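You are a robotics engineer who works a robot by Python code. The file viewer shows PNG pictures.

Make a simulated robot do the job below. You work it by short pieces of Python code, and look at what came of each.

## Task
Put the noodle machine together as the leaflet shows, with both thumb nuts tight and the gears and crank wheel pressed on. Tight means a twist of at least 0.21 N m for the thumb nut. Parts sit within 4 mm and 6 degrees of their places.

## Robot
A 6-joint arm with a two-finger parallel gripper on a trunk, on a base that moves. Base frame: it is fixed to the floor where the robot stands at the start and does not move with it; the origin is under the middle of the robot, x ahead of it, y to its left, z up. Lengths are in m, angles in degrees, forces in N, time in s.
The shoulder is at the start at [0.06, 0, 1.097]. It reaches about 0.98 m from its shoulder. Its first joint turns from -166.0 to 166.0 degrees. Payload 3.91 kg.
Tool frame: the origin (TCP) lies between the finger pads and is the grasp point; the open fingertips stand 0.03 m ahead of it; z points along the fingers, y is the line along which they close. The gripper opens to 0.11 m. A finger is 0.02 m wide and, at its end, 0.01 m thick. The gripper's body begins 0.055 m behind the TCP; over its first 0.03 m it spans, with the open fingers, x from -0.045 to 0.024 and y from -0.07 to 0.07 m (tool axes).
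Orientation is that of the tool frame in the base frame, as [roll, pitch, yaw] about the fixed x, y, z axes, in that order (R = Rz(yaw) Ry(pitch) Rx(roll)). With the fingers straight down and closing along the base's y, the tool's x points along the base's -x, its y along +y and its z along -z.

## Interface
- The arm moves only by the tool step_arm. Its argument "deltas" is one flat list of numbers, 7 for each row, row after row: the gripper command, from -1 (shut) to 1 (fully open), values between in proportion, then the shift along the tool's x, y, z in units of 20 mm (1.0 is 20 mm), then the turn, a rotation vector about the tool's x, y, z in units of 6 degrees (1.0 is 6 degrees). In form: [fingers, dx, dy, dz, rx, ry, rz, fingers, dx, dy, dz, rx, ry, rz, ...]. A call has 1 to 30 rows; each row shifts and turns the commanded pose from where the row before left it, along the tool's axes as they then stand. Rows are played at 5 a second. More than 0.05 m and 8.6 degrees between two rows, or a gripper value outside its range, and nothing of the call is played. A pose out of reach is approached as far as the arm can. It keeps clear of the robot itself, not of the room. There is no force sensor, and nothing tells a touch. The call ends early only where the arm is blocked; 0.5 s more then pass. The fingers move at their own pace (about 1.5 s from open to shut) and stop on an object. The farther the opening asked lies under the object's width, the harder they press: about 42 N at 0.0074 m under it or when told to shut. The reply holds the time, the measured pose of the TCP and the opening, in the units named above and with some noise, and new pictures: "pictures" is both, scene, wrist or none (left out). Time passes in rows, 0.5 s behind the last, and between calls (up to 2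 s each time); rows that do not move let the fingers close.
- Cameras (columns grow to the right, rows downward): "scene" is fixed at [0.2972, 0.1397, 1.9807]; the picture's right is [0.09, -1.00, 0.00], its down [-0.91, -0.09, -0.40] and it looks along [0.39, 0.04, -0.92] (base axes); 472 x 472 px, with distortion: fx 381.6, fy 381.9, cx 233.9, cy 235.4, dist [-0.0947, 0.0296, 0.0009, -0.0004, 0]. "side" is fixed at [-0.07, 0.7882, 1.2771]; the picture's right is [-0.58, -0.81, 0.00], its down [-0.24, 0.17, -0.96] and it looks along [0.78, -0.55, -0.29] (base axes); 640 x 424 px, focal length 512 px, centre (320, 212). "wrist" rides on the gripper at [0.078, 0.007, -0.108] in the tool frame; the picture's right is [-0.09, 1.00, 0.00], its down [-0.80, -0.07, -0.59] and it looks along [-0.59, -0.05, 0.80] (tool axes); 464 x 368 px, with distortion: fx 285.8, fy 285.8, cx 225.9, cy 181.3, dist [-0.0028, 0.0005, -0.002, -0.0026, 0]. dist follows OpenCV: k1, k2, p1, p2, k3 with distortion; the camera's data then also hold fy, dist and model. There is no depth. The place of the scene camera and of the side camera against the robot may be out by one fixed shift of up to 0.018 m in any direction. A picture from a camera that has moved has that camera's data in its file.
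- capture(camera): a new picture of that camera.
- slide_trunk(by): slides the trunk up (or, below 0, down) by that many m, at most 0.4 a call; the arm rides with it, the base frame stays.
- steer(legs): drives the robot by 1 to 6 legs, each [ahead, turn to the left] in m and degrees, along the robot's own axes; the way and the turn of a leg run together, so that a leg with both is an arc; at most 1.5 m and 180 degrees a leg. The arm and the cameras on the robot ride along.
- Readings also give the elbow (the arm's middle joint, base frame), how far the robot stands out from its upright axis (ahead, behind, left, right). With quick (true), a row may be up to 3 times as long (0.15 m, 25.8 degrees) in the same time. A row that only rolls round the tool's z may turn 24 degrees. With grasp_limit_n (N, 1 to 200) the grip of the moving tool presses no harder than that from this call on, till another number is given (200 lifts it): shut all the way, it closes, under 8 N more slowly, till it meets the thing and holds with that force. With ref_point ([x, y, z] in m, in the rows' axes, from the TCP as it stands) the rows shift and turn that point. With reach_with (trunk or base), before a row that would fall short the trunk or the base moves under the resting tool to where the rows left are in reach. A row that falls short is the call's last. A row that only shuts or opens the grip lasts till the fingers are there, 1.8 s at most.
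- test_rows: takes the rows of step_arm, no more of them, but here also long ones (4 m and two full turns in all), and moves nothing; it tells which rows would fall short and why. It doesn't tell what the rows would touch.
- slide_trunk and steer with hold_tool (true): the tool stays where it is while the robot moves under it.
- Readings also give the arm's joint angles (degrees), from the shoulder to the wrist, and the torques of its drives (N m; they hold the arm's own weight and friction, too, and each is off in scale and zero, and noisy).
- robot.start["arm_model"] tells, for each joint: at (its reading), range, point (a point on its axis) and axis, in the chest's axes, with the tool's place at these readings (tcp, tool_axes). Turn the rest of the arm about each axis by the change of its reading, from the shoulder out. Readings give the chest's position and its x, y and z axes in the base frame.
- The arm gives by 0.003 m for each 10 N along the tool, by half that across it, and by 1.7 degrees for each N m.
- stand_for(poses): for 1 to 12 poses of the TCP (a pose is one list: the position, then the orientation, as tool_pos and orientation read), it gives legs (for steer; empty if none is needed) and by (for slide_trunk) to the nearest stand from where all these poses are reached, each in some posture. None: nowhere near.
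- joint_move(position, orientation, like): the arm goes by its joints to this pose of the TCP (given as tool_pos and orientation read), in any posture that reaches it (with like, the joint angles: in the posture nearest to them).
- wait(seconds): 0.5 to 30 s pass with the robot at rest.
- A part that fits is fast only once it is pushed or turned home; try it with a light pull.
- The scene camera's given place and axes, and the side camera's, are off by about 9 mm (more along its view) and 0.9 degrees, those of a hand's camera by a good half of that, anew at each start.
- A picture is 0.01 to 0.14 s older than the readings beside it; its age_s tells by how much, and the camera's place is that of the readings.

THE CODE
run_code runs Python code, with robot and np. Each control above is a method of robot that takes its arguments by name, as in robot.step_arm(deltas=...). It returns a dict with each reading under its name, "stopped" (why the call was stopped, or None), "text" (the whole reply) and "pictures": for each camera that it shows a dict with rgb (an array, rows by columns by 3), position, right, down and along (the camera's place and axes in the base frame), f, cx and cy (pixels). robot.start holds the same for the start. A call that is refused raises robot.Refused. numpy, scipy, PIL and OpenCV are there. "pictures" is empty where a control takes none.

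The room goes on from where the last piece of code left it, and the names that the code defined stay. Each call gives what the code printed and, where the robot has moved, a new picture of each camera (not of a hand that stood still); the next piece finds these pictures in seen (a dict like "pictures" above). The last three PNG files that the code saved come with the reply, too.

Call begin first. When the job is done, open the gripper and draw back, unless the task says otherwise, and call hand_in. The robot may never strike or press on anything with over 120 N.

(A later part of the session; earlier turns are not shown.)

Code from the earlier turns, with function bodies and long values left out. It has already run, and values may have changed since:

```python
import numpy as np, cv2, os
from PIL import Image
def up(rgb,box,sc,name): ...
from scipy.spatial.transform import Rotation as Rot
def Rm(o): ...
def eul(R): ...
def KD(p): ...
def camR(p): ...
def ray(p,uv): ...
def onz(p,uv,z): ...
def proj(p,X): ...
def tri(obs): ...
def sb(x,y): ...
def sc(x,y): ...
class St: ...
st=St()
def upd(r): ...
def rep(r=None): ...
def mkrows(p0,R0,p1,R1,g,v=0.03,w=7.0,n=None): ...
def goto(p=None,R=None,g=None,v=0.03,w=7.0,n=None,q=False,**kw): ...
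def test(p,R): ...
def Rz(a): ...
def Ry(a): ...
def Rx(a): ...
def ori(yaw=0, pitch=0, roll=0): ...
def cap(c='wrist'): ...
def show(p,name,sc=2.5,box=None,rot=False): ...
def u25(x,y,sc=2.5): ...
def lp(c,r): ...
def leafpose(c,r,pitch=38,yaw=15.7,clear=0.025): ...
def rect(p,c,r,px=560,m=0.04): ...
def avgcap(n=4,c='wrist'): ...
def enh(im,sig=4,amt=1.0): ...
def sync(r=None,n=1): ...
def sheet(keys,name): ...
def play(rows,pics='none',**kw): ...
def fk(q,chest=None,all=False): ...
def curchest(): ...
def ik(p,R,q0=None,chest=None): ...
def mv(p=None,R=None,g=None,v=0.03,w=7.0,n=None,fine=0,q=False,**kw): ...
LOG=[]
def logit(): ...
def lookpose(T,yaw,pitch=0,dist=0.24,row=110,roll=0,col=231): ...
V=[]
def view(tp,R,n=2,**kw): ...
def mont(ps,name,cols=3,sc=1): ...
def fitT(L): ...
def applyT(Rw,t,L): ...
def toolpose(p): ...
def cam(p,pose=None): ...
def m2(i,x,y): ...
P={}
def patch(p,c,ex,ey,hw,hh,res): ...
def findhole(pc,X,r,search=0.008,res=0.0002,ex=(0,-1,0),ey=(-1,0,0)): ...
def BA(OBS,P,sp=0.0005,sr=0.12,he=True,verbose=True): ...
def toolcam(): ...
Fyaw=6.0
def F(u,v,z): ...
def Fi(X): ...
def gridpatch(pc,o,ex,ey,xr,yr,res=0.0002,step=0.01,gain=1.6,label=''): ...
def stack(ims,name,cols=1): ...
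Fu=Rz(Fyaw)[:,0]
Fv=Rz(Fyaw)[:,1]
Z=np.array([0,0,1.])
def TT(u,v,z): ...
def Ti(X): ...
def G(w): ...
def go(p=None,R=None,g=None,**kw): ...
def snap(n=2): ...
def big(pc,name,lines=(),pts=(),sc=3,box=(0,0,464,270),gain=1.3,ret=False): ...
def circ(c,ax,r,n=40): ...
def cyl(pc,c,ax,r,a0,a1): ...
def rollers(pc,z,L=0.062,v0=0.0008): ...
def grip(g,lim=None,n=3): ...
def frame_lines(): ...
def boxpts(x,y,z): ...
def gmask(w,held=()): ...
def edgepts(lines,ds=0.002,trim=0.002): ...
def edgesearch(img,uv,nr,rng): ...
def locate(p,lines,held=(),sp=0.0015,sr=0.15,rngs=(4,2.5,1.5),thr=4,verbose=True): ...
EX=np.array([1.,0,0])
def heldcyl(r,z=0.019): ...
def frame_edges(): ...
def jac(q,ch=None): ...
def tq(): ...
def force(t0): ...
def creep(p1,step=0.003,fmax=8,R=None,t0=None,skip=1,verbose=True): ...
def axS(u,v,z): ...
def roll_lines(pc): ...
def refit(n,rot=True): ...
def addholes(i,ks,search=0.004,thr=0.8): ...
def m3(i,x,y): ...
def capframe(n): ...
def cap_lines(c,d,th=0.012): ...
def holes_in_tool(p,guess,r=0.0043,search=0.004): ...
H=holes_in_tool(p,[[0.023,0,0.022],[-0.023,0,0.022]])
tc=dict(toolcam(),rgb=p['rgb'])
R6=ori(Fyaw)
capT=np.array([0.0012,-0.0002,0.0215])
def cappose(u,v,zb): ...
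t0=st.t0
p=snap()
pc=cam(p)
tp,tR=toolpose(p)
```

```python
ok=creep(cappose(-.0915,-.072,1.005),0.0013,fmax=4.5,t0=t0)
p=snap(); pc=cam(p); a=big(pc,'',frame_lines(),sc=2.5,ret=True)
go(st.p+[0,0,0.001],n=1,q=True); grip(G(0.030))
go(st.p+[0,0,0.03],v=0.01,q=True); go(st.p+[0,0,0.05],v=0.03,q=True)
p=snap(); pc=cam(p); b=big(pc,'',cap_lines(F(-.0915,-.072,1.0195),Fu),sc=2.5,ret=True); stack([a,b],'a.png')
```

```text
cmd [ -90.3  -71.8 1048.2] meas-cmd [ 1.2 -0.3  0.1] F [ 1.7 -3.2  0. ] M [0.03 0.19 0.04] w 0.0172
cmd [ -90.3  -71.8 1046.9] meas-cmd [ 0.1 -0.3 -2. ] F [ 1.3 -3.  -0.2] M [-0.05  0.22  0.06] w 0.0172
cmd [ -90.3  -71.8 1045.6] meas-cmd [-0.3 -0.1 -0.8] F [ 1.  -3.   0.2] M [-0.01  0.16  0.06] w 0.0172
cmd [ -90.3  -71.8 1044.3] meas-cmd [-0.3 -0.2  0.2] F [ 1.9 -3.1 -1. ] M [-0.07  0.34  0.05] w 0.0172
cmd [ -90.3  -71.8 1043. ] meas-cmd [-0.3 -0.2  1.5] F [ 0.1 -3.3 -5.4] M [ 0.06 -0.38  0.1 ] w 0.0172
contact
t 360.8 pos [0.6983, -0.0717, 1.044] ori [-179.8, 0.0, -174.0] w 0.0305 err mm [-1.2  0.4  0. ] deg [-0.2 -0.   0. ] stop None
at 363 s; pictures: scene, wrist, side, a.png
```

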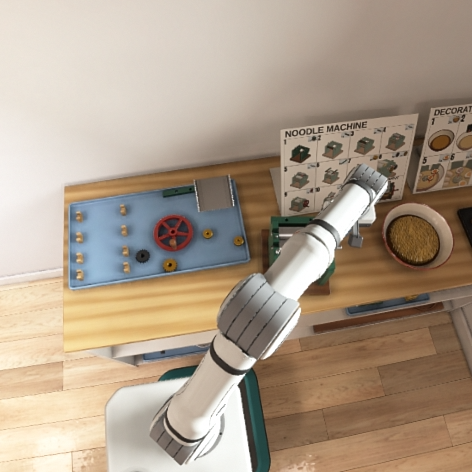

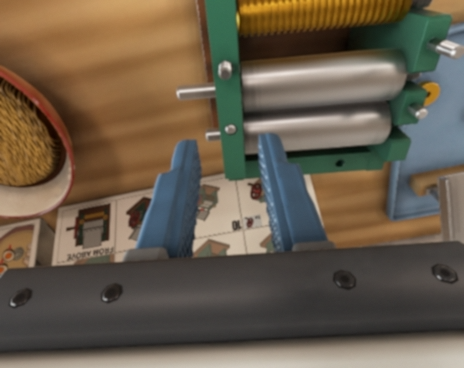

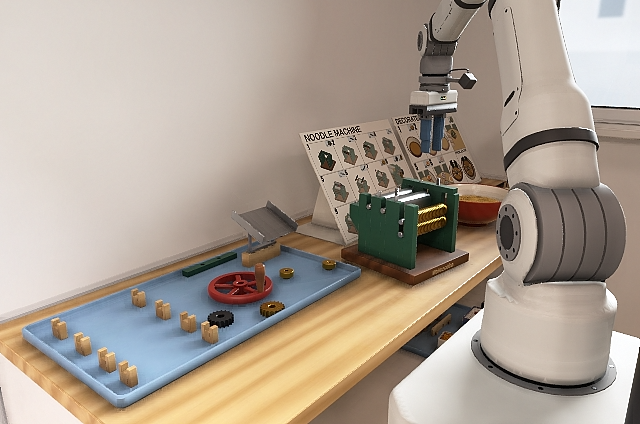

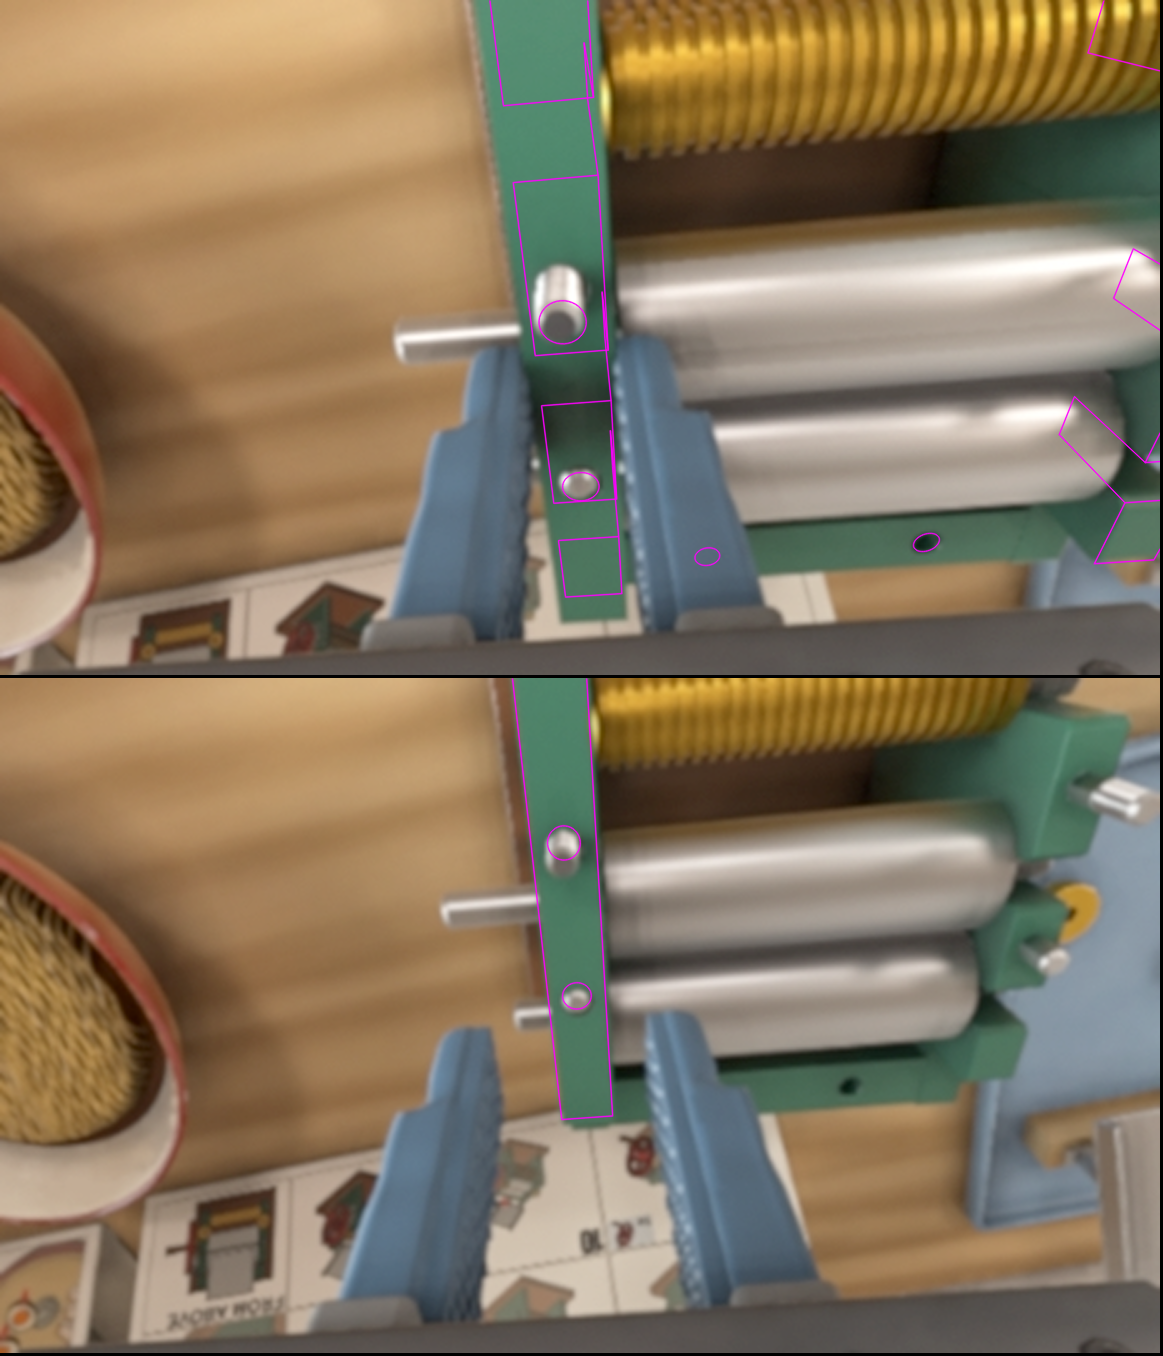

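```python
go(st.p+[0,0,0.02],g=1,q=True)
tp,R=lookpose(F(-.10,-.072,1.01),-84,42,0.24,row=95); print(Fi(tp),ik(tp,R))
go(tp+[0,0,0.03],R,q=True); go(tp,R); p=snap(3); pc=cam(p)
a=gridpatch(pc,F(0,-0.063,0),Fu,Z,(-0.18,0.0),(1.05,0.99),res=0.00015,step=0.005)
go(tp+[0,0,0.04],R,q=True)
tp,R=lookpose(F(-.16,-.06,1.01),6,45,0.22,row=95); print(Fi(tp),ik(tp,R))
go(tp+[0,0,0.04],R,q=True); go(tp,R); p=snap(3); pc=cam(p)
b=gridpatch(pc,F(-.163,0,0),Fv,Z,(0.09,-0.09),(1.05,0.99),res=0.00015,step=0.005)
stack([a,b],'a.png')
```

```text
[-0.1028  0.0143  1.0999] (array([ 26.9965,  17.3706,   0.    , 114.3998, -56.8971,  49.2977, 110.9763]), np.float64(1.3957977695963751e-13))
t 367.8 pos [0.6786, 0.0144, 1.1009] ori [-179.9, 42.1, 96.1] w 0.1099 err mm [0.5 2.2 1. ] deg [-0.1  0.1  0. ] stop None
[-0.2328 -0.0629  1.0868] (array([  74.7727,   11.7201,    0.    ,  126.8295, -111.4055,  -43.981 ,   60.6361]), np.float64(2.616200809144267e-13))
PROBLEM None aim [ 0.5569 -0.0782  1.1268]
t: 370.5
tool_pos: [0.6169, -0.0339, 1.1329]
orientation: [179.1, 43.7, 141.6]
width: 0.1099
joint angles: [48.7, 0.9, 0.0, 130.7, -24.0, 5.2, 27.0]
joint torques: [-0.59, -11.09, 0.09, -7.83, 0.22, -0.65, -0.13]
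elbow: [0.2506, 0.2209, 1.4982]
out of reach, approached as far as the arm can: row 7 (row 7: the arm can't take that pose from this posture; short by 0.003 m and 2.0 degrees)
joints allow a turn about the tool's z of: [150.0, -210.0]
trunk travel left (down, up): [-0.524, 0.086]
robot x, y, heading: [0.1615, 0.232, 14.5]
stands out: [0.445, 0.26, 0.263, 0.433]
chest position: [0.1595, 0.2309, 1.1]
chest axes: [[0.9674, 0.2531, 0.0], [-0.2531, 0.9674, 0.0001], [0.0, -0.0001, 1.0]]
Traceback (most recent call last):
  File "code57", line 8, in <module>
    go(tp+[0,0,0.04],R,q=True); go(tp,R); p=snap(3); pc=cam(p)
    ~~^^^^^^^^^^^^^^^^^^^^^^^^
  File "code27", line 4, in go
    r=goto(p,R,g,**kw); logit(); return r
  File "code3", line 30, in goto
    r=play(mkrows(st.p,st.R,p,R,g,v,w,n),**kw)
  File "code11", line 11, in play
    print('PROBLEM',r['stopped'],'aim',st.p); print(r['text']); sync(r); raise RuntimeError('move failed')
                                                                         ^^^^^^^^^^^^^^^^^^^^^^^^^^^^^^^^^
RuntimeError: move failed
at 371 s; pictures: scene, wrist, side
```

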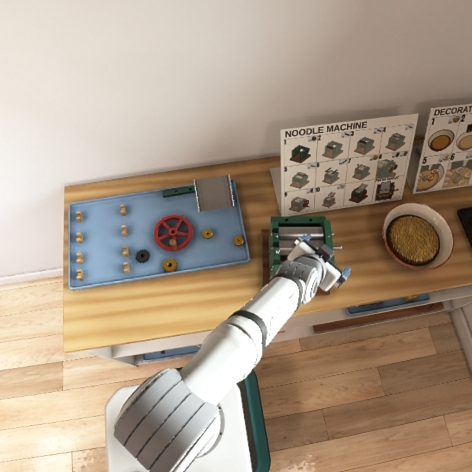

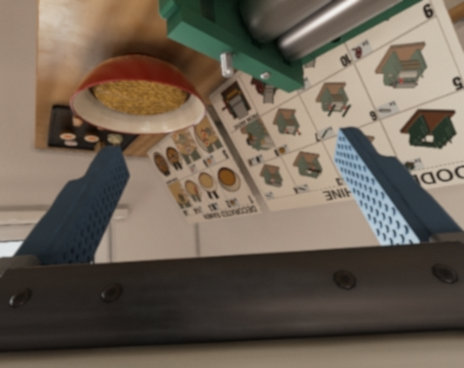

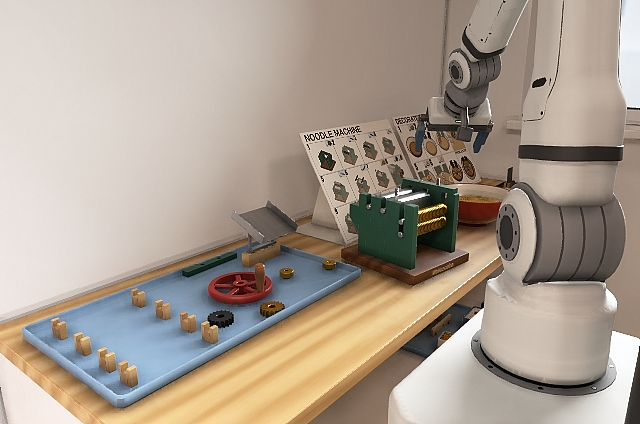

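```python
stack([a],'a.png'); big(cam(V[-1]),'b.png',frame_lines()+[(L,(0,255,255)) for L in cap_lines(F(-.0915,-.072,1.0195),Fu)],sc=4,box=(90,10,400,180))
n0=len(LOG)
go([0.64,-0.02,1.16],ori(-38,0))
for pp,yy in [([0.66,0.05,1.16],-50),([0.68,0.12,1.16],-60),([0.72,0.2,1.16],-70),([0.76,0.28,1.14],-73),([0.80,0.36,1.10],-73),([0.84,0.42,1.06],-73)]: go(pp,ori(yy))
refit(len(LOG)-n0)
```

```text
t 372.5 pos [0.6377, -0.0201, 1.1593] ori [-179.9, -0.1, 141.9] w 0.1099 err mm [-2.3 -0.1 -0.7] deg [-0.   0.1 -0.1] stop None
t 373.6 pos [0.6578, 0.0512, 1.1607] ori [-179.6, 0.1, 129.9] w 0.1099 err mm [-2.2  1.2  0.7] deg [-0.3  0.2 -0.1] stop None
t 374.6 pos [0.6757, 0.1194, 1.1605] ori [-179.7, 0.2, 119.8] w 0.1099 err mm [-4.3 -0.6  0.5] deg [-0.3  0.2 -0.2] stop None
t 375.7 pos [0.7167, 0.2005, 1.1607] ori [-179.9, 0.3, 109.9] w 0.1099 err mm [-3.3  0.5  0.7] deg [-0.3 -0.  -0.1] stop None
t 376.9 pos [0.7584, 0.282, 1.1385] ori [-179.8, 0.2, 107.4] w 0.1099 err mm [-1.6  2.  -1.5] deg [-0.3  0.1  0.4] stop None
t 378.1 pos [0.7982, 0.3592, 1.0976] ori [-179.8, 0.2, 107.4] w 0.1099 err mm [-1.8 -0.8 -2.4] deg [-0.3  0.1  0.4] stop None
t 379.1 pos [0.8383, 0.4204, 1.057] ori [-179.7, 0.2, 107.4] w 0.1099 err mm [-1.7  0.4 -3. ] deg [-0.3  0.2  0.4] stop None
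rot [-0.282   0.1405  0.0231] shift [-2.4571  0.3714 -0.8143] rms mm [1.0054 0.9042 0.9082] deg [0.1012 0.0761 0.2618]
at 379 s; pictures: scene, wrist, side, a.png, b.png
```

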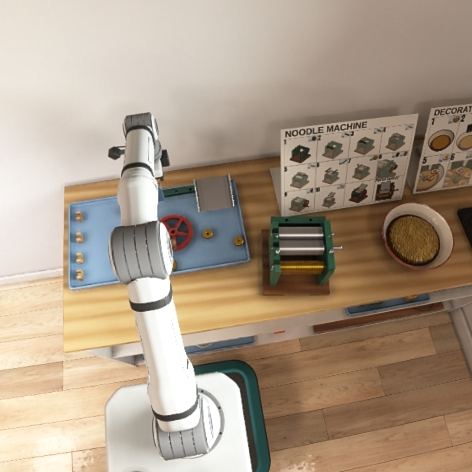

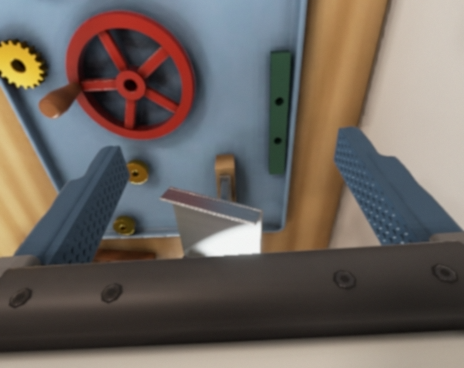

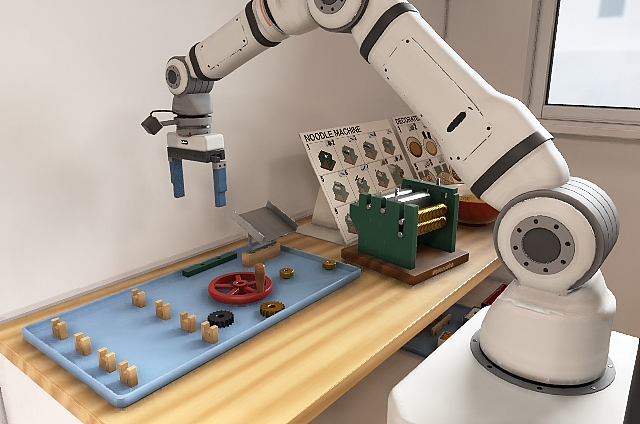

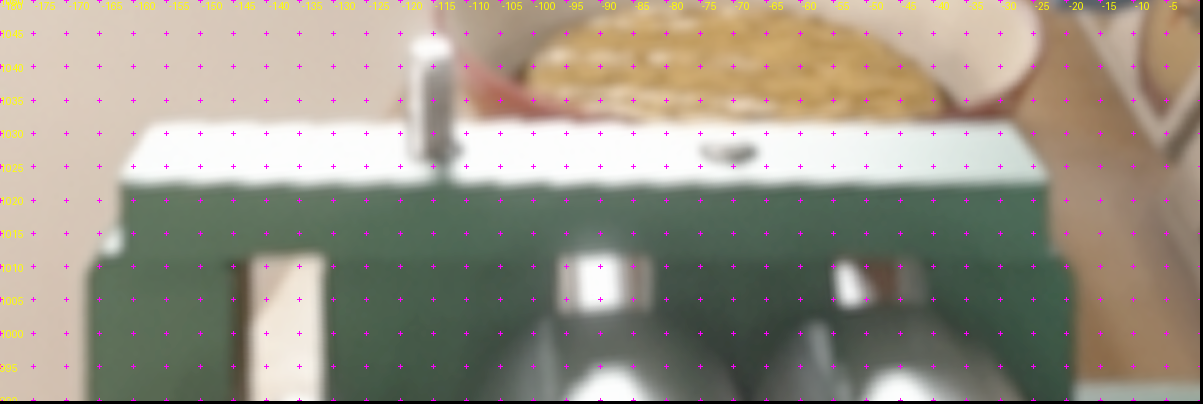

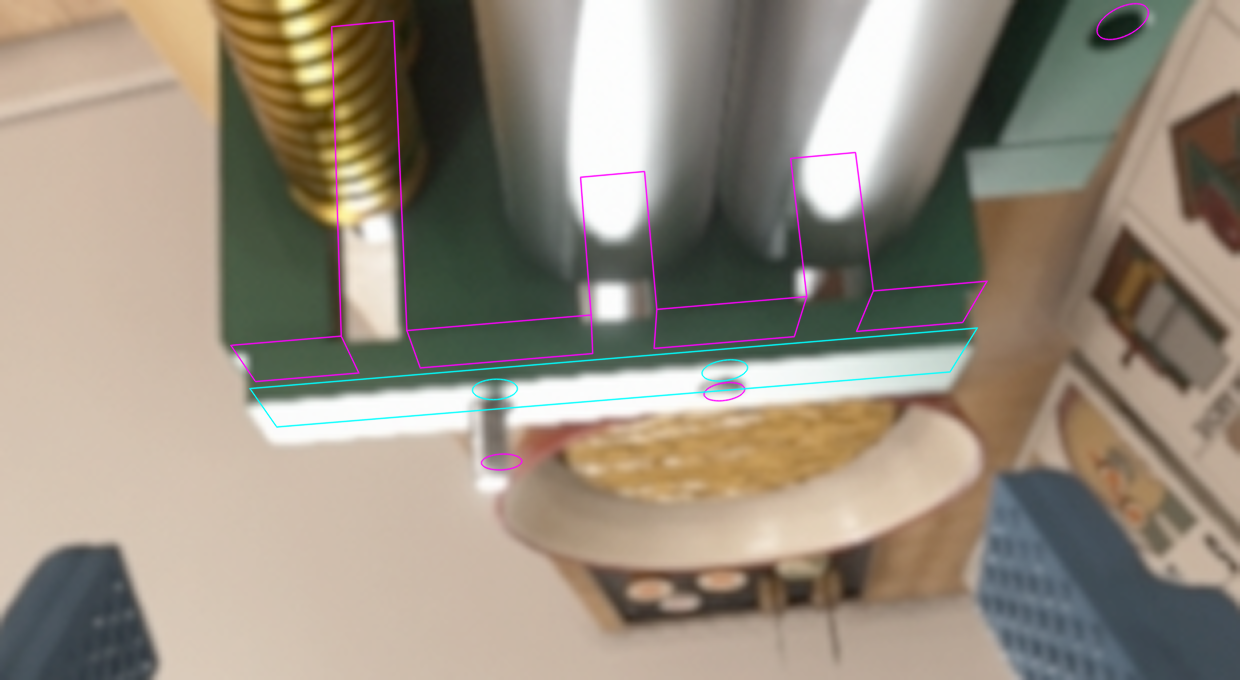

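```python
c,d,e,yaw=capframe('c2'); Rc2=ori(yaw-180)
pp=c+d*0.022-e*0.0015
go(pp+[0,0,0.16],Rc2,-1.0,q=True); grip(-1); go(pp+[0,0,0.045],v=0.02)
p=snap(); pc=cam(p); big(pc,'a.png',cap_lines(c,d),sc=2.5)
tp,tR=toolpose(p); print(holes_in_tool(p,[tR.T@(P[k]-tp) for k in('c2b',)]), [tR.T@(P[k]-tp) for k in('c2a','c2b')])
```

```text
t 381.0 pos [0.8979, 0.3987, 1.0312] ori [179.8, -0.2, 106.9] w 0.0 err mm [ 0.8 -0.3 -0.3] deg [ 0.2 -0.1  0.2] stop None
t 382.7 pos [0.8979, 0.3987, 0.9173] ori [179.8, -0.2, 106.9] w 0.0 err mm [ 0.8 -0.3  0.8] deg [ 0.2 -0.1  0.2] stop None
[(array([0.0043, 0.001 , 0.046 ]), np.float32(0.6882602))] [array([-0.0449,  0.0011,  0.0457]), array([0.0011, 0.0012, 0.046 ])]
at 383 s; pictures: scene, wrist, side, a.png
```

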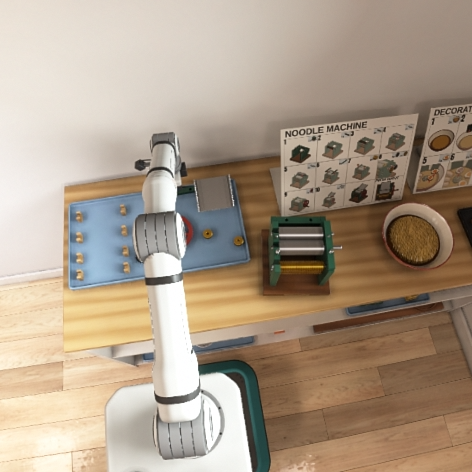

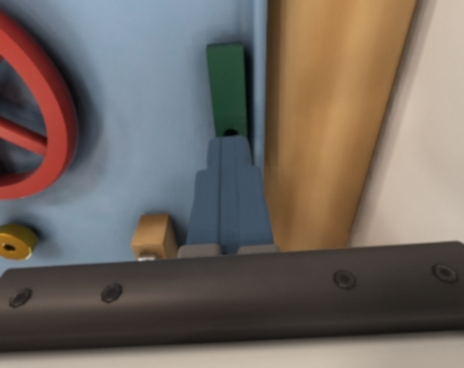

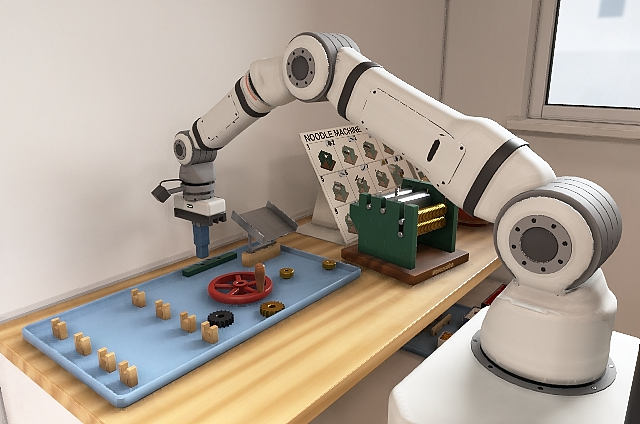

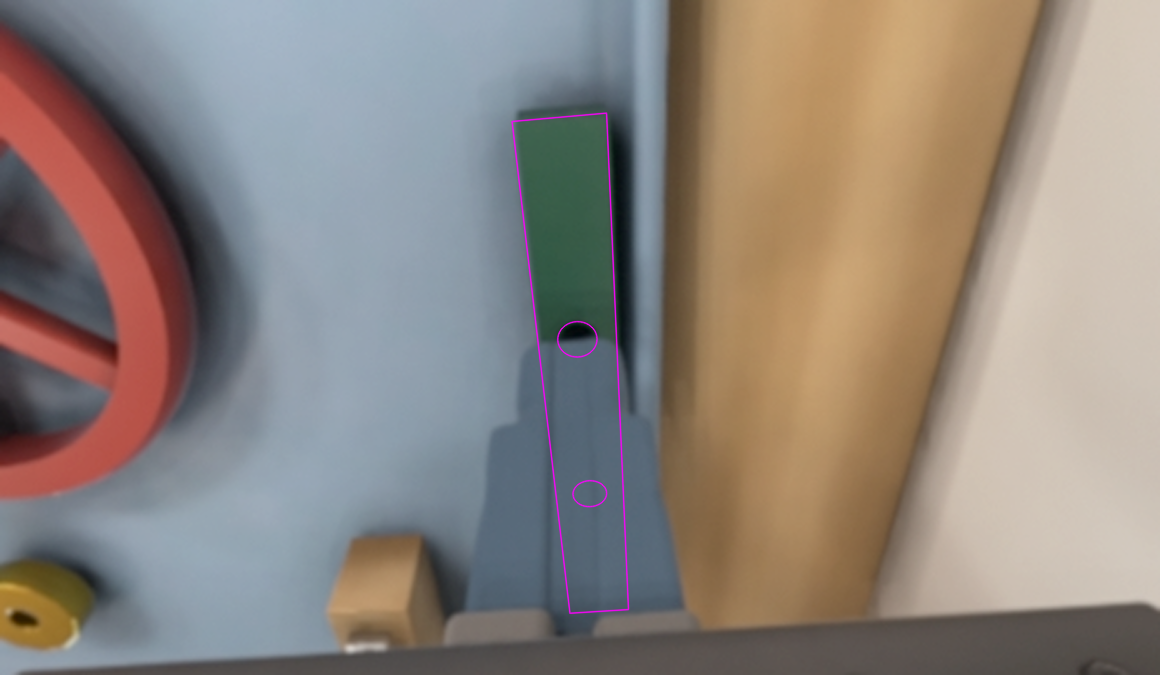

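```python
go(pp+[0,0,0.037],v=0.008,q=True)
creep(pp+[0,0,0.025],0.001,fmax=6); t0=st.t0
p1=st.p-e*0.008+d*0.006
go(p1,v=0.003); print(force(t0))
p=snap(); pc=cam(p); big(pc,'a.png',cap_lines(c,d),sc=2.5)
```

```text
cmd [155.4 376.1 907.5] meas-cmd [1.1 1.6 1.5] F [0. 0. 0.] M [0. 0. 0.] w 0.0
cmd [155.4 376.1 906.5] meas-cmd [-0.4 -0.1  0.7] F [-1.5 -0.   0.3] M [ 0.   -0.26  0.03] w 0.0
cmd [155.4 376.1 905.5] meas-cmd [ 1.1 -1.1  1. ] F [-0.1  0.1 -0.1] M [-0.01  0.01  0.  ] w 0.0
cmd [155.4 376.1 904.5] meas-cmd [ 0.1  1.2 -0.9] F [0.1 0.1 0.2] M [-0.02 -0.01 -0.01] w 0.0
cmd [155.4 376.1 903.5] meas-cmd [-0.1  1.3 -0.3] F [-0.1 -0.2  0.2] M [0.04 0.11 0.06] w 0.0
cmd [155.4 376.1 902.5] meas-cmd [ 0.8 -0.5 -0.8] F [-0.5 -0.  -0.1] M [ 0.03 -0.07  0.02] w 0.0
cmd [155.4 376.1 901.5] meas-cmd [ 0.5 -0.1  1.2] F [ 0.2  0.1 -0. ] M [-0.11  0.07  0.01] w 0.0
cmd [155.4 376.1 900.5] meas-cmd [ 0.7 -0.1  2.2] F [-0.1  0.  -0.4] M [-0.04  0.03 -0.05] w 0.0
cmd [155.4 376.1 899.5] meas-cmd [-0.   0.4  0. ] F [-1.9  0.2  0.6] M [-0.06 -0.35 -0.03] w 0.0
cmd [155.4 376.1 898.5] meas-cmd [0.2 0.5 0.7] F [ 0.9  0.2 -2.2] M [-0.1   0.07 -0.  ] w 0.0
cmd [155.4 376.1 897.5] meas-cmd [0.2 0.5 1.7] F [-1.   0.1 -2.1] M [-0.08 -0.06 -0.01] w 0.0
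cmd [155.4 376.1 896.5] meas-cmd [0.2 0.5 2.7] F [ 0.7  0.2 -5.4] M [-0.11  0.02 -0.03] w 0.0
t 390.1 pos [0.8895, 0.4026, 0.8999] ori [179.7, -0.1, 107.1] w 0.0 err mm [1.8 0.1 3.4] deg [ 0.2 -0.3  0.4] stop None
[-2.4021  0.5299 -3.6241  0.0847 -0.1411  0.0041]
at 390 s; pictures: scene, wrist, side, a.png
```

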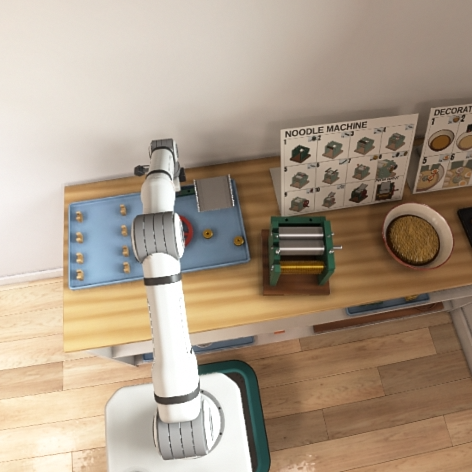

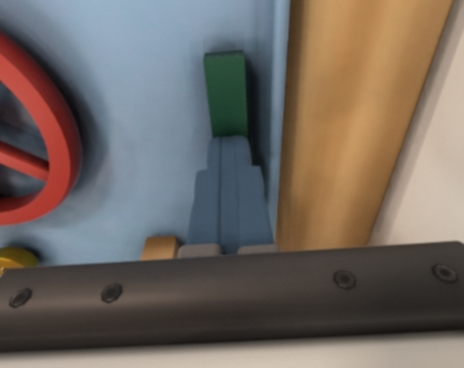

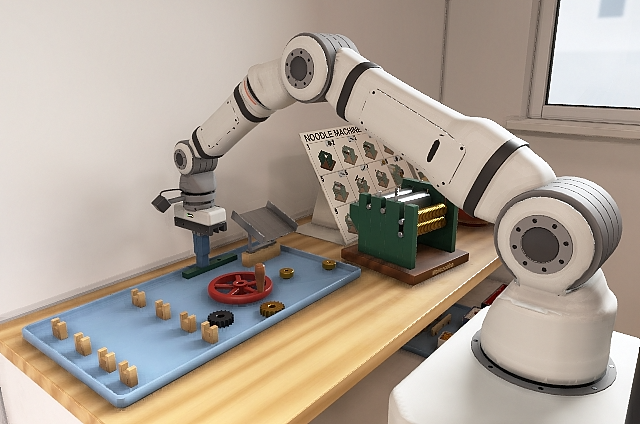

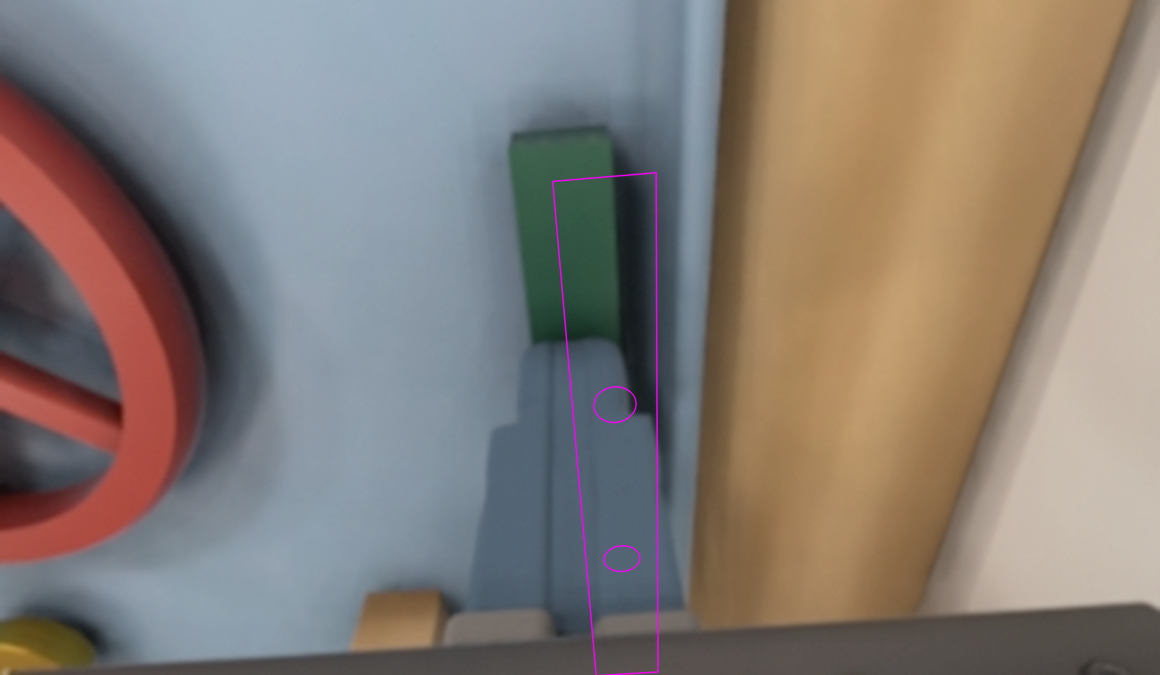

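```python
go(st.p-e*0.008+d*0.022,v=0.005); go(st.p-e*0.012+d*0.018,v=0.005); print(force(t0))
go(st.p+[0,0,0.012],v=0.006,q=True)
cn=c-e*0.028+d*0.046
go(cn+[0,0,0.06],g=G(0.034),v=0.015); grip(G(0.034),n=1)
p=snap(); pc=cam(p); big(pc,'a.png',cap_lines(cn,d),sc=2.5)
hs=[findhole(pc,cn+d*k,0.0043,search=0.008) for k in(-.023,.023)]; print(hs)
```

```text
t 391.4 pos [0.8743, 0.4209, 0.8994] ori [179.8, -0.1, 107.0] w 0.0 err mm [ 0.6 -0.3  2.9] deg [ 0.2 -0.2  0.3] stop None
t 392.8 pos [0.8582, 0.4346, 0.8993] ori [179.7, 0.0, 107.0] w 0.0 err mm [ 1.2 -0.4  2.8] deg [ 0.1 -0.3  0.3] stop None
[-1.4564  1.8111 -6.8591  0.0926  0.0702  0.0159]
t 394.6 pos [0.8642, 0.4156, 0.9343] ori [179.9, -0.3, 107.1] w 0.034 err mm [-0.6  1.2  2.8] deg [ 0.3 -0.   0.4] stop None
t 394.9 pos [0.8643, 0.4158, 0.934] ori [179.9, -0.3, 107.1] w 0.034 err mm [-0.5  1.4  2.5] deg [ 0.3 -0.   0.4] stop None
[(array([0.8711, 0.3923, 0.8715]), np.float32(0.9872237)), (array([0.8581, 0.4361, 0.8715]), np.float32(0.9858381))]
at 395 s; pictures: scene, wrist, side, a.png
```

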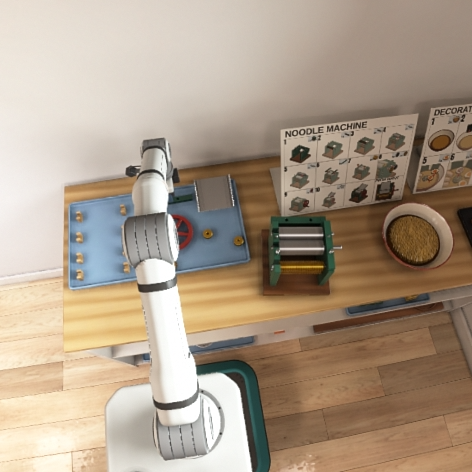

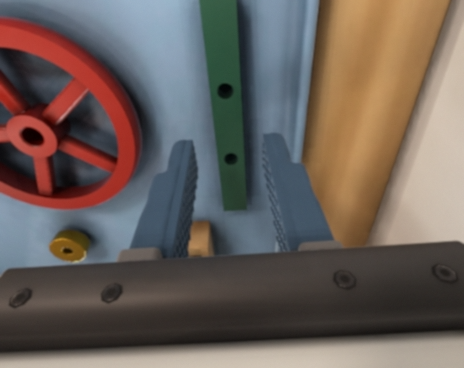

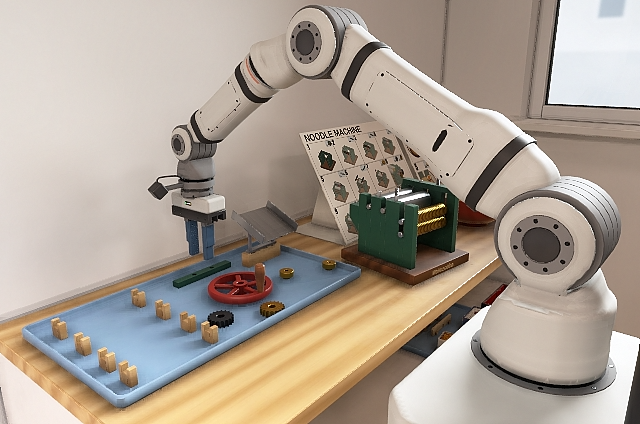

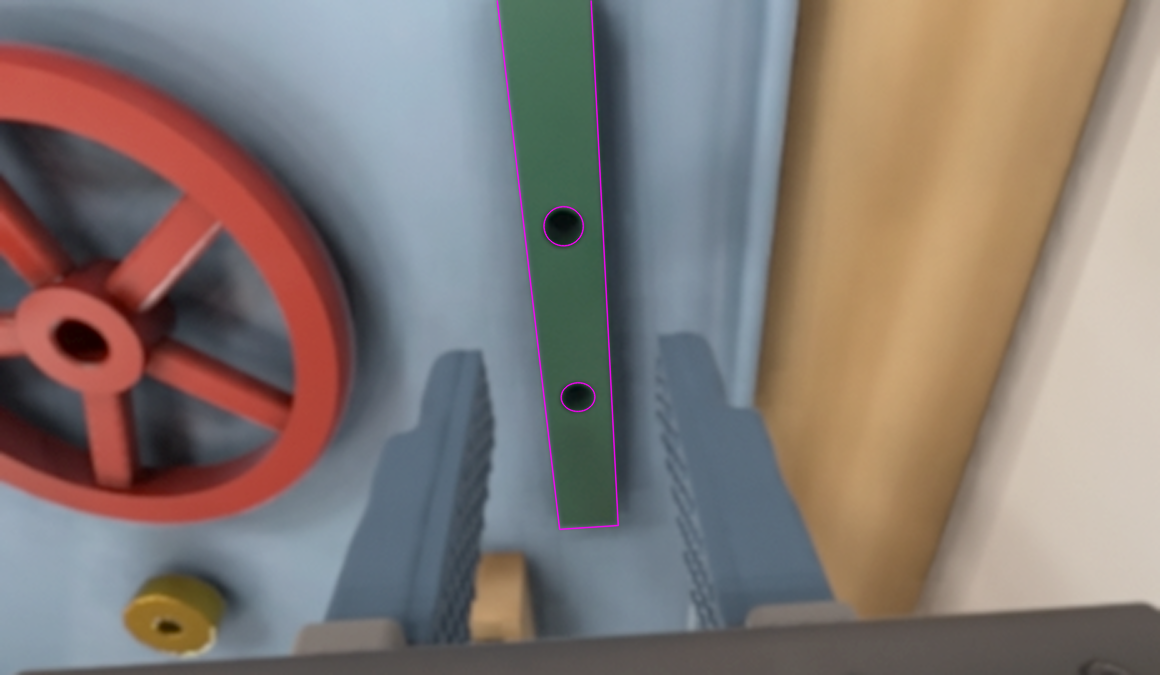

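```python
go(cn+[0,0,0.05],v=0.006,q=True); go(cn+[0,0,0.04],v=0.006,q=True); refit(4,rot=False)
cn=(hs[0][0]+hs[1][0])/2
go(cn+[0,0,0.0212],v=0.005); grip(-1)
go(st.p+[0,0,0.02],v=0.007,q=True); go(st.p+[0,0,0.06],v=0.02,q=True)
p=snap(3); H=holes_in_tool(p,[[-0.023,0,0.0212]]); print(H)
capT=H[0][0]+[0.0232,0,0]
tc=dict(toolcam(),rgb=p['rgb']); a=big(tc,'',cap_lines(capT,EX),sc=3,ret=True,box=(100,0,360,270))
go(st.p+[0,0,0.13],v=0.03,q=True)
def cappose(u,v,zt): return F(u,v,zt)-R6@capT
go(cappose(-.0915,.072,1.10),R6)
go(cappose(-.0915,.072,1.055),v=0.012)
p=snap(); pc=cam(p); tp,tR=toolpose(p)
big(pc,'b.png',frame_lines()+[(L,(0,255,255)) for L in cap_lines(tp+tR@capT,tR[:,0])]); print(Fi(tp+tR@capT),Fi(st.p+st.R@capT)); Image.fromarray(a).save('a.png')
```

```text
shift [0.955  0.8931 1.9315]
t 397.7 pos [0.8653, 0.4136, 0.8908] ori [179.9, -0.3, 107.1] w 0.034 err mm [ 0.7 -0.6 -1.9] deg [ 0.3 -0.   0.4] stop None
t 398.8 pos [0.8648, 0.4137, 0.8904] ori [179.9, -0.3, 107.1] w 0.0174 err mm [ 0.2 -0.5 -2.3] deg [ 0.3 -0.   0.4] stop None
[(array([-0.024 , -0.0003,  0.0212]), np.float32(0.99296993))]
t 405.4 pos [0.6832, 0.0687, 1.1172] ori [179.7, -0.2, -173.9] w 0.0174 err mm [ 0.8 -2.3 -4. ] deg [0.3 0.2 0.1] stop None
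t 406.6 pos [0.6831, 0.0687, 1.072] ori [179.5, -0.1, -174.0] w 0.0174 err mm [ 0.7 -2.3 -4.2] deg [ 0.5  0.2 -0. ] stop None
[-0.0914  0.071   1.0532] [-0.0915  0.072   1.055 ]
at 407 s; pictures: scene, wrist, side, b.png, a.png
```

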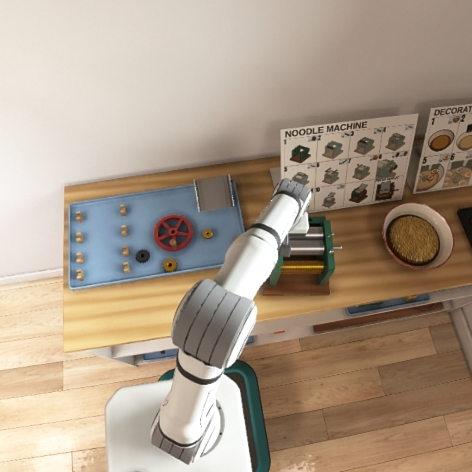

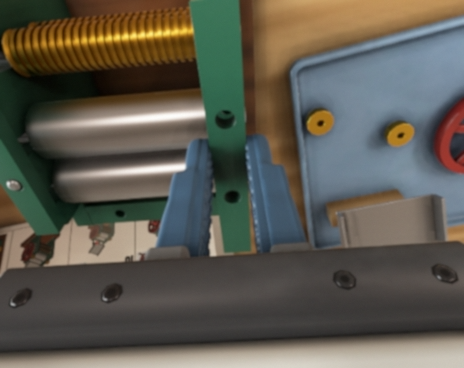

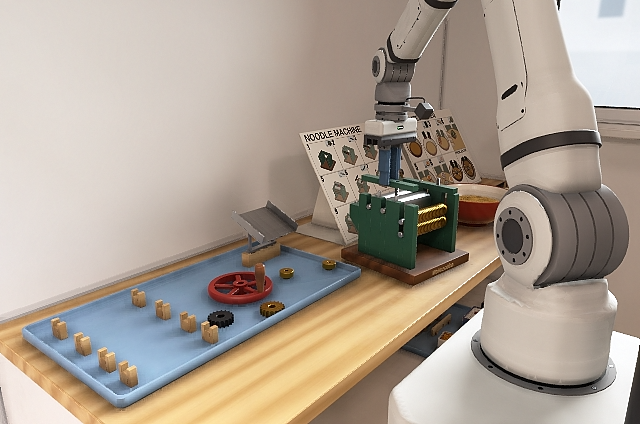

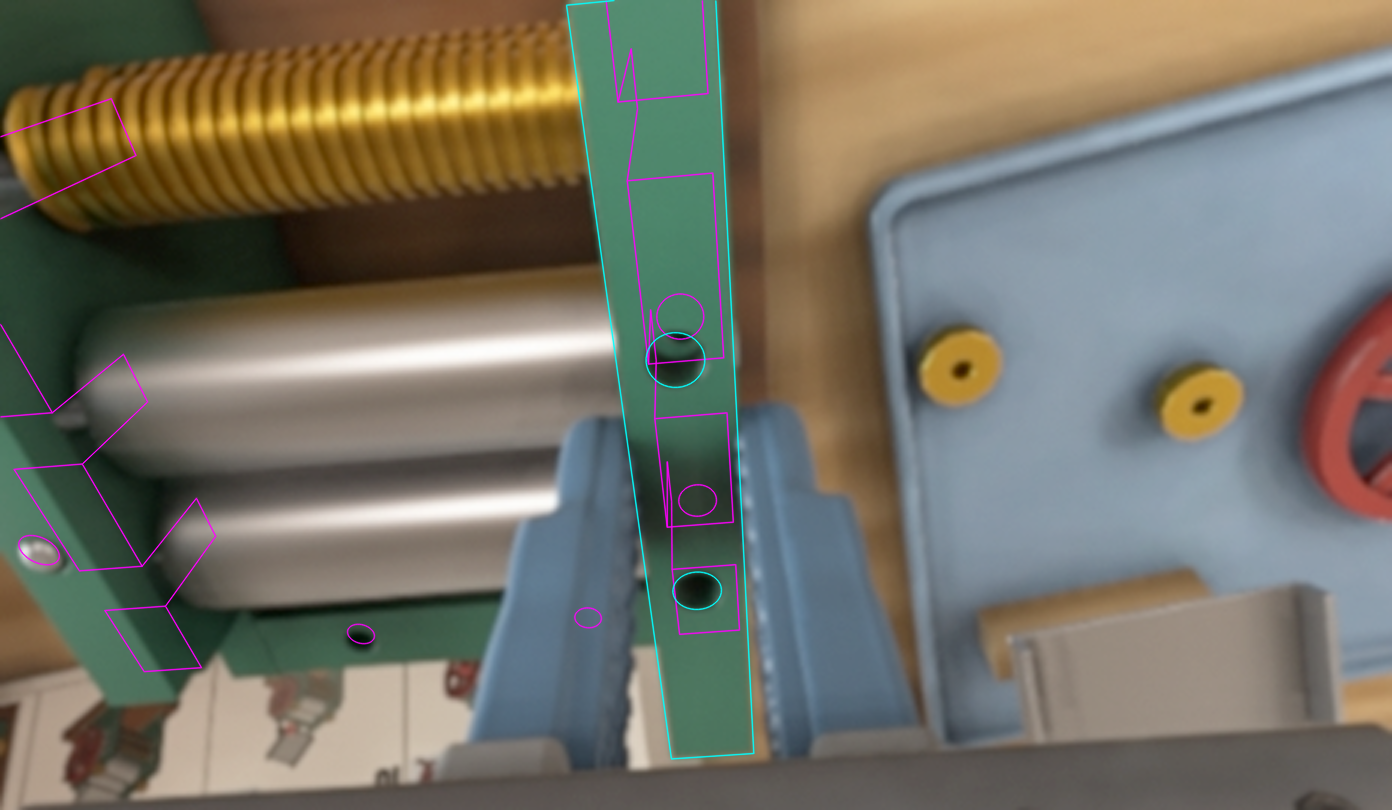

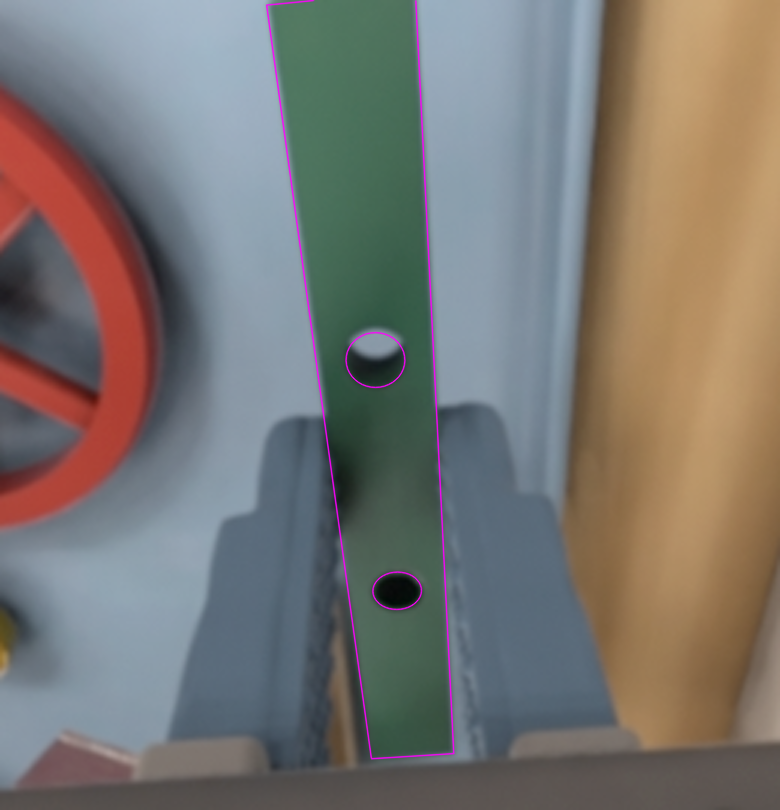

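```python
capT=np.array([0.0006,-0.0002,0.0195])
def avgfix(d=(0,0,0.003),n=6):
    p0=st.p.copy()
    for i in range(n): go(p0+np.array(d)*(n-1-i),n=1,q=True) if i==0 else go(p0+np.array(d)*(n-1-i),n=1,q=True)
    L=LOG[-n:]; e=np.array([l['mp']-l['cp'] for l in L]); rv=Rot.from_matrix([fk(l['q'],l['ch'])[1]@l['cR'].T for l in L]+[l['mR']@l['cR'].T for l in L]).mean()
    print('avg err',np.round(e.mean(0)*1e3,1),'sd',np.round(e.std(0)*1e3,1),'rot',np.round(np.degrees(rv.as_rotvec()),2))
    Rw=rv.as_matrix(); t=st.p+e.mean(0)-Rw@st.p; applyT(Rw,t,L)
avgfix()
go(cappose(-.0915,.072,1.0535),R6,n=2)
p=snap(); pc=cam(p); tp,tR=toolpose(p)
big(pc,'b.png',frame_lines()+[(L,(0,255,255)) for L in cap_lines(tp+tR@capT,tR[:,0])]); print(Fi(tp+tR@capT),Fi(st.p+st.R@capT))
X,sc_=findhole(pc,P['bhR'],0.0043,search=0.004); print(Rz(Fyaw).T@(X-P['bhR'])*1e3,sc_)
```

```text
avg err [ 0.8 -1.4 -2.6] sd [0.4 1.  0.6] rot [0.34 0.18 0.04]
t 410.6 pos [0.6839, 0.0723, 1.0738] ori [-179.8, 0.2, -174.0] w 0.0174 err mm [0.1 1.3 0.8] deg [-0.2 -0.2 -0. ] stop None
[-0.0916  0.0728  1.054 ] [-0.0915  0.072   1.0535]
[0.7385 0.2341 0.    ] 0.9654179
at 411 s; pictures: scene, wrist, side, b.png
```

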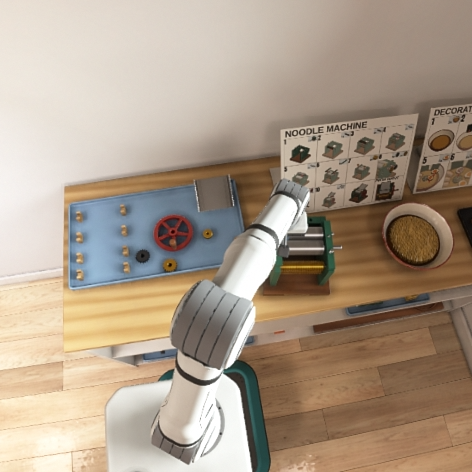

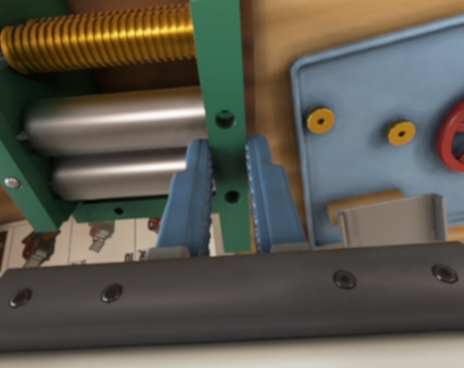

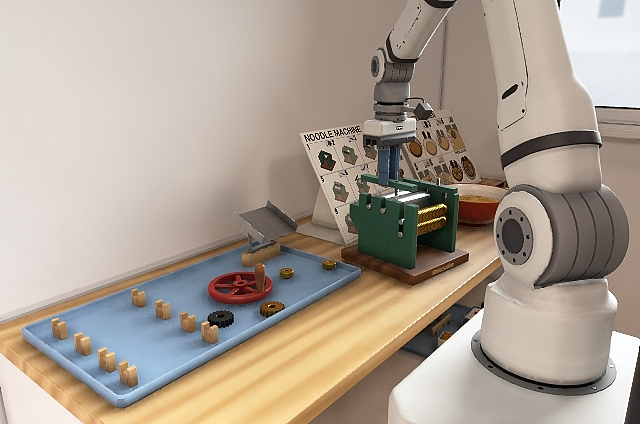

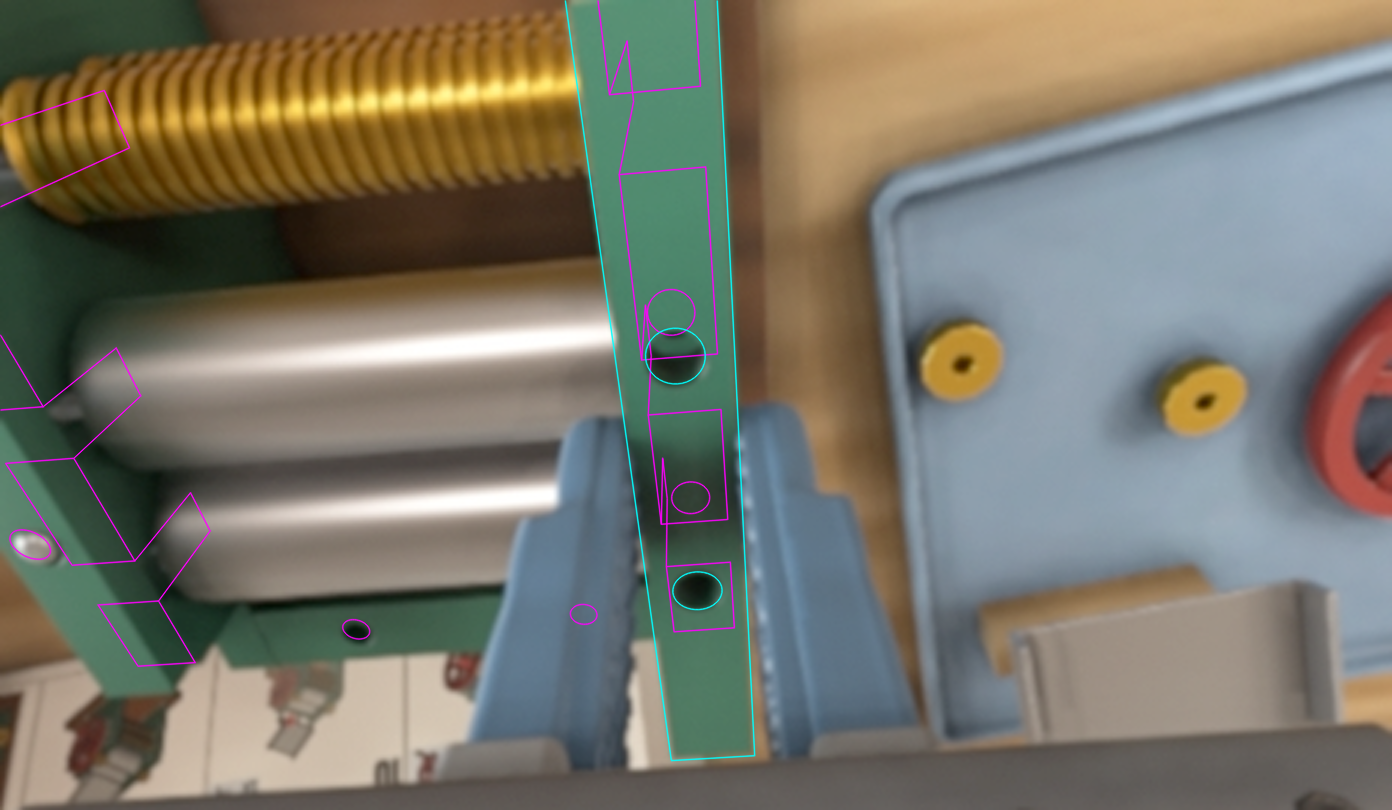

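```python
go(cappose(-.0912,.0715,1.052),R6,n=1,q=True)
ok=creep(cappose(-.0912,.0715,1.018),0.0017,fmax=4.5); t0=st.t0
p=snap(); pc=cam(p); tp,tR=toolpose(p)
big(pc,'a.png',frame_lines()+[(L,(0,255,255)) for L in cap_lines(tp+tR@capT,tR[:,0])],sc=2.5); print(Fi(tp+tR@capT),Fi(st.p+st.R@capT))
```

```text
cmd [ -90.6   71.7 1069.8] meas-cmd [-0.9  1.1  0.2] F [0. 0. 0.] M [0. 0. 0.] w 0.0174
cmd [ -90.6   71.7 1068.1] meas-cmd [-1.3  0.6  0.9] F [-1.  -0.1  0.1] M [-0.03  0.06 -0.05] w 0.0174
cmd [ -90.6   71.7 1066.4] meas-cmd [-1.9  0.2 -0.5] F [-1.5  0.4 -0.5] M [-0.15 -0.26 -0.03] w 0.0174
cmd [ -90.6   71.7 1064.7] meas-cmd [-1.8  0.6 -1.1] F [-0.7 -0.  -0.5] M [-0.05 -0.02 -0.02] w 0.0174
cmd [ -90.6   71.7 1063. ] meas-cmd [-1.5 -0.5  1.1] F [-0.8  0.2 -0.6] M [-0.09 -0.06 -0.03] w 0.0174
cmd [ -90.6   71.7 1061.3] meas-cmd [-1.1  1.2 -0.1] F [-1.1  0.4  0.1] M [-0.14 -0.1  -0.04] w 0.0174
cmd [ -90.6   71.7 1059.6] meas-cmd [-2.6  0.6  0.4] F [-0.5  1.8 -0.7] M [-0.09  0.08 -0.05] w 0.0174
cmd [ -90.6   71.7 1057.9] meas-cmd [-1.2  2.3 -0.6] F [-1.4  1.1 -0.1] M [-0.24 -0.22 -0.06] w 0.0174
cmd [ -90.6   71.7 1056.2] meas-cmd [-1.7  0.9  0.1] F [-2.6  0.6 -0.2] M [-0.1  -0.36 -0.05] w 0.0174
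cmd [ -90.6   71.7 1054.5] meas-cmd [-2.1  1.4  0.3] F [-0.8  0.7 -0.1] M [-0.06 -0.1  -0.02] w 0.0174
cmd [ -90.6   71.7 1052.8] meas-cmd [-2.5  1.9  0.2] F [ 1.6  0.9 -0.2] M [-0.25 -0.08 -0.04] w 0.0174
cmd [ -90.6   71.7 1051.1] meas-cmd [-2.9  0.3  1.2] F [-1.4  0.4  0.2] M [-0.06 -0.07 -0.06] w 0.0174
cmd [ -90.6   71.7 1049.4] meas-cmd [-1.8  1.4  0.2] F [ 1.3  0.5 -0.5] M [-0.17 -0.15 -0.05] w 0.0174
cmd [ -90.6   71.7 1047.7] meas-cmd [-1.6  0.3  0.4] F [-1.9  0.4 -0.8] M [-0.06 -0.35 -0.04] w 0.0174
cmd [ -90.6   71.7 1046. ] meas-cmd [-0.5  1.3  1.2] F [-1.4  0.3 -0. ] M [-0.17 -0.08 -0.03] w 0.0174
cmd [ -90.6   71.7 1044.3] meas-cmd [-2.6  0.4 -0.1] F [ 0.6  0.3 -0.1] M [-0.18 -0.16 -0.05] w 0.0174
cmd [ -90.6   71.7 1042.6] meas-cmd [-1.1  1.8  0.5] F [ 1.2  0.6 -1.5] M [-0.22 -0.16 -0.04] w 0.0174
cmd [ -90.6   71.7 1040.9] meas-cmd [-1.   1.8  1.9] F [-0.   0.9 -5.2] M [-0.26 -0.44 -0.03] w 0.0174
contact
[-0.0918  0.0723  1.023 ] [-0.0912  0.0715  1.0214]
at 420 s; pictures: scene, wrist, side, a.png
```

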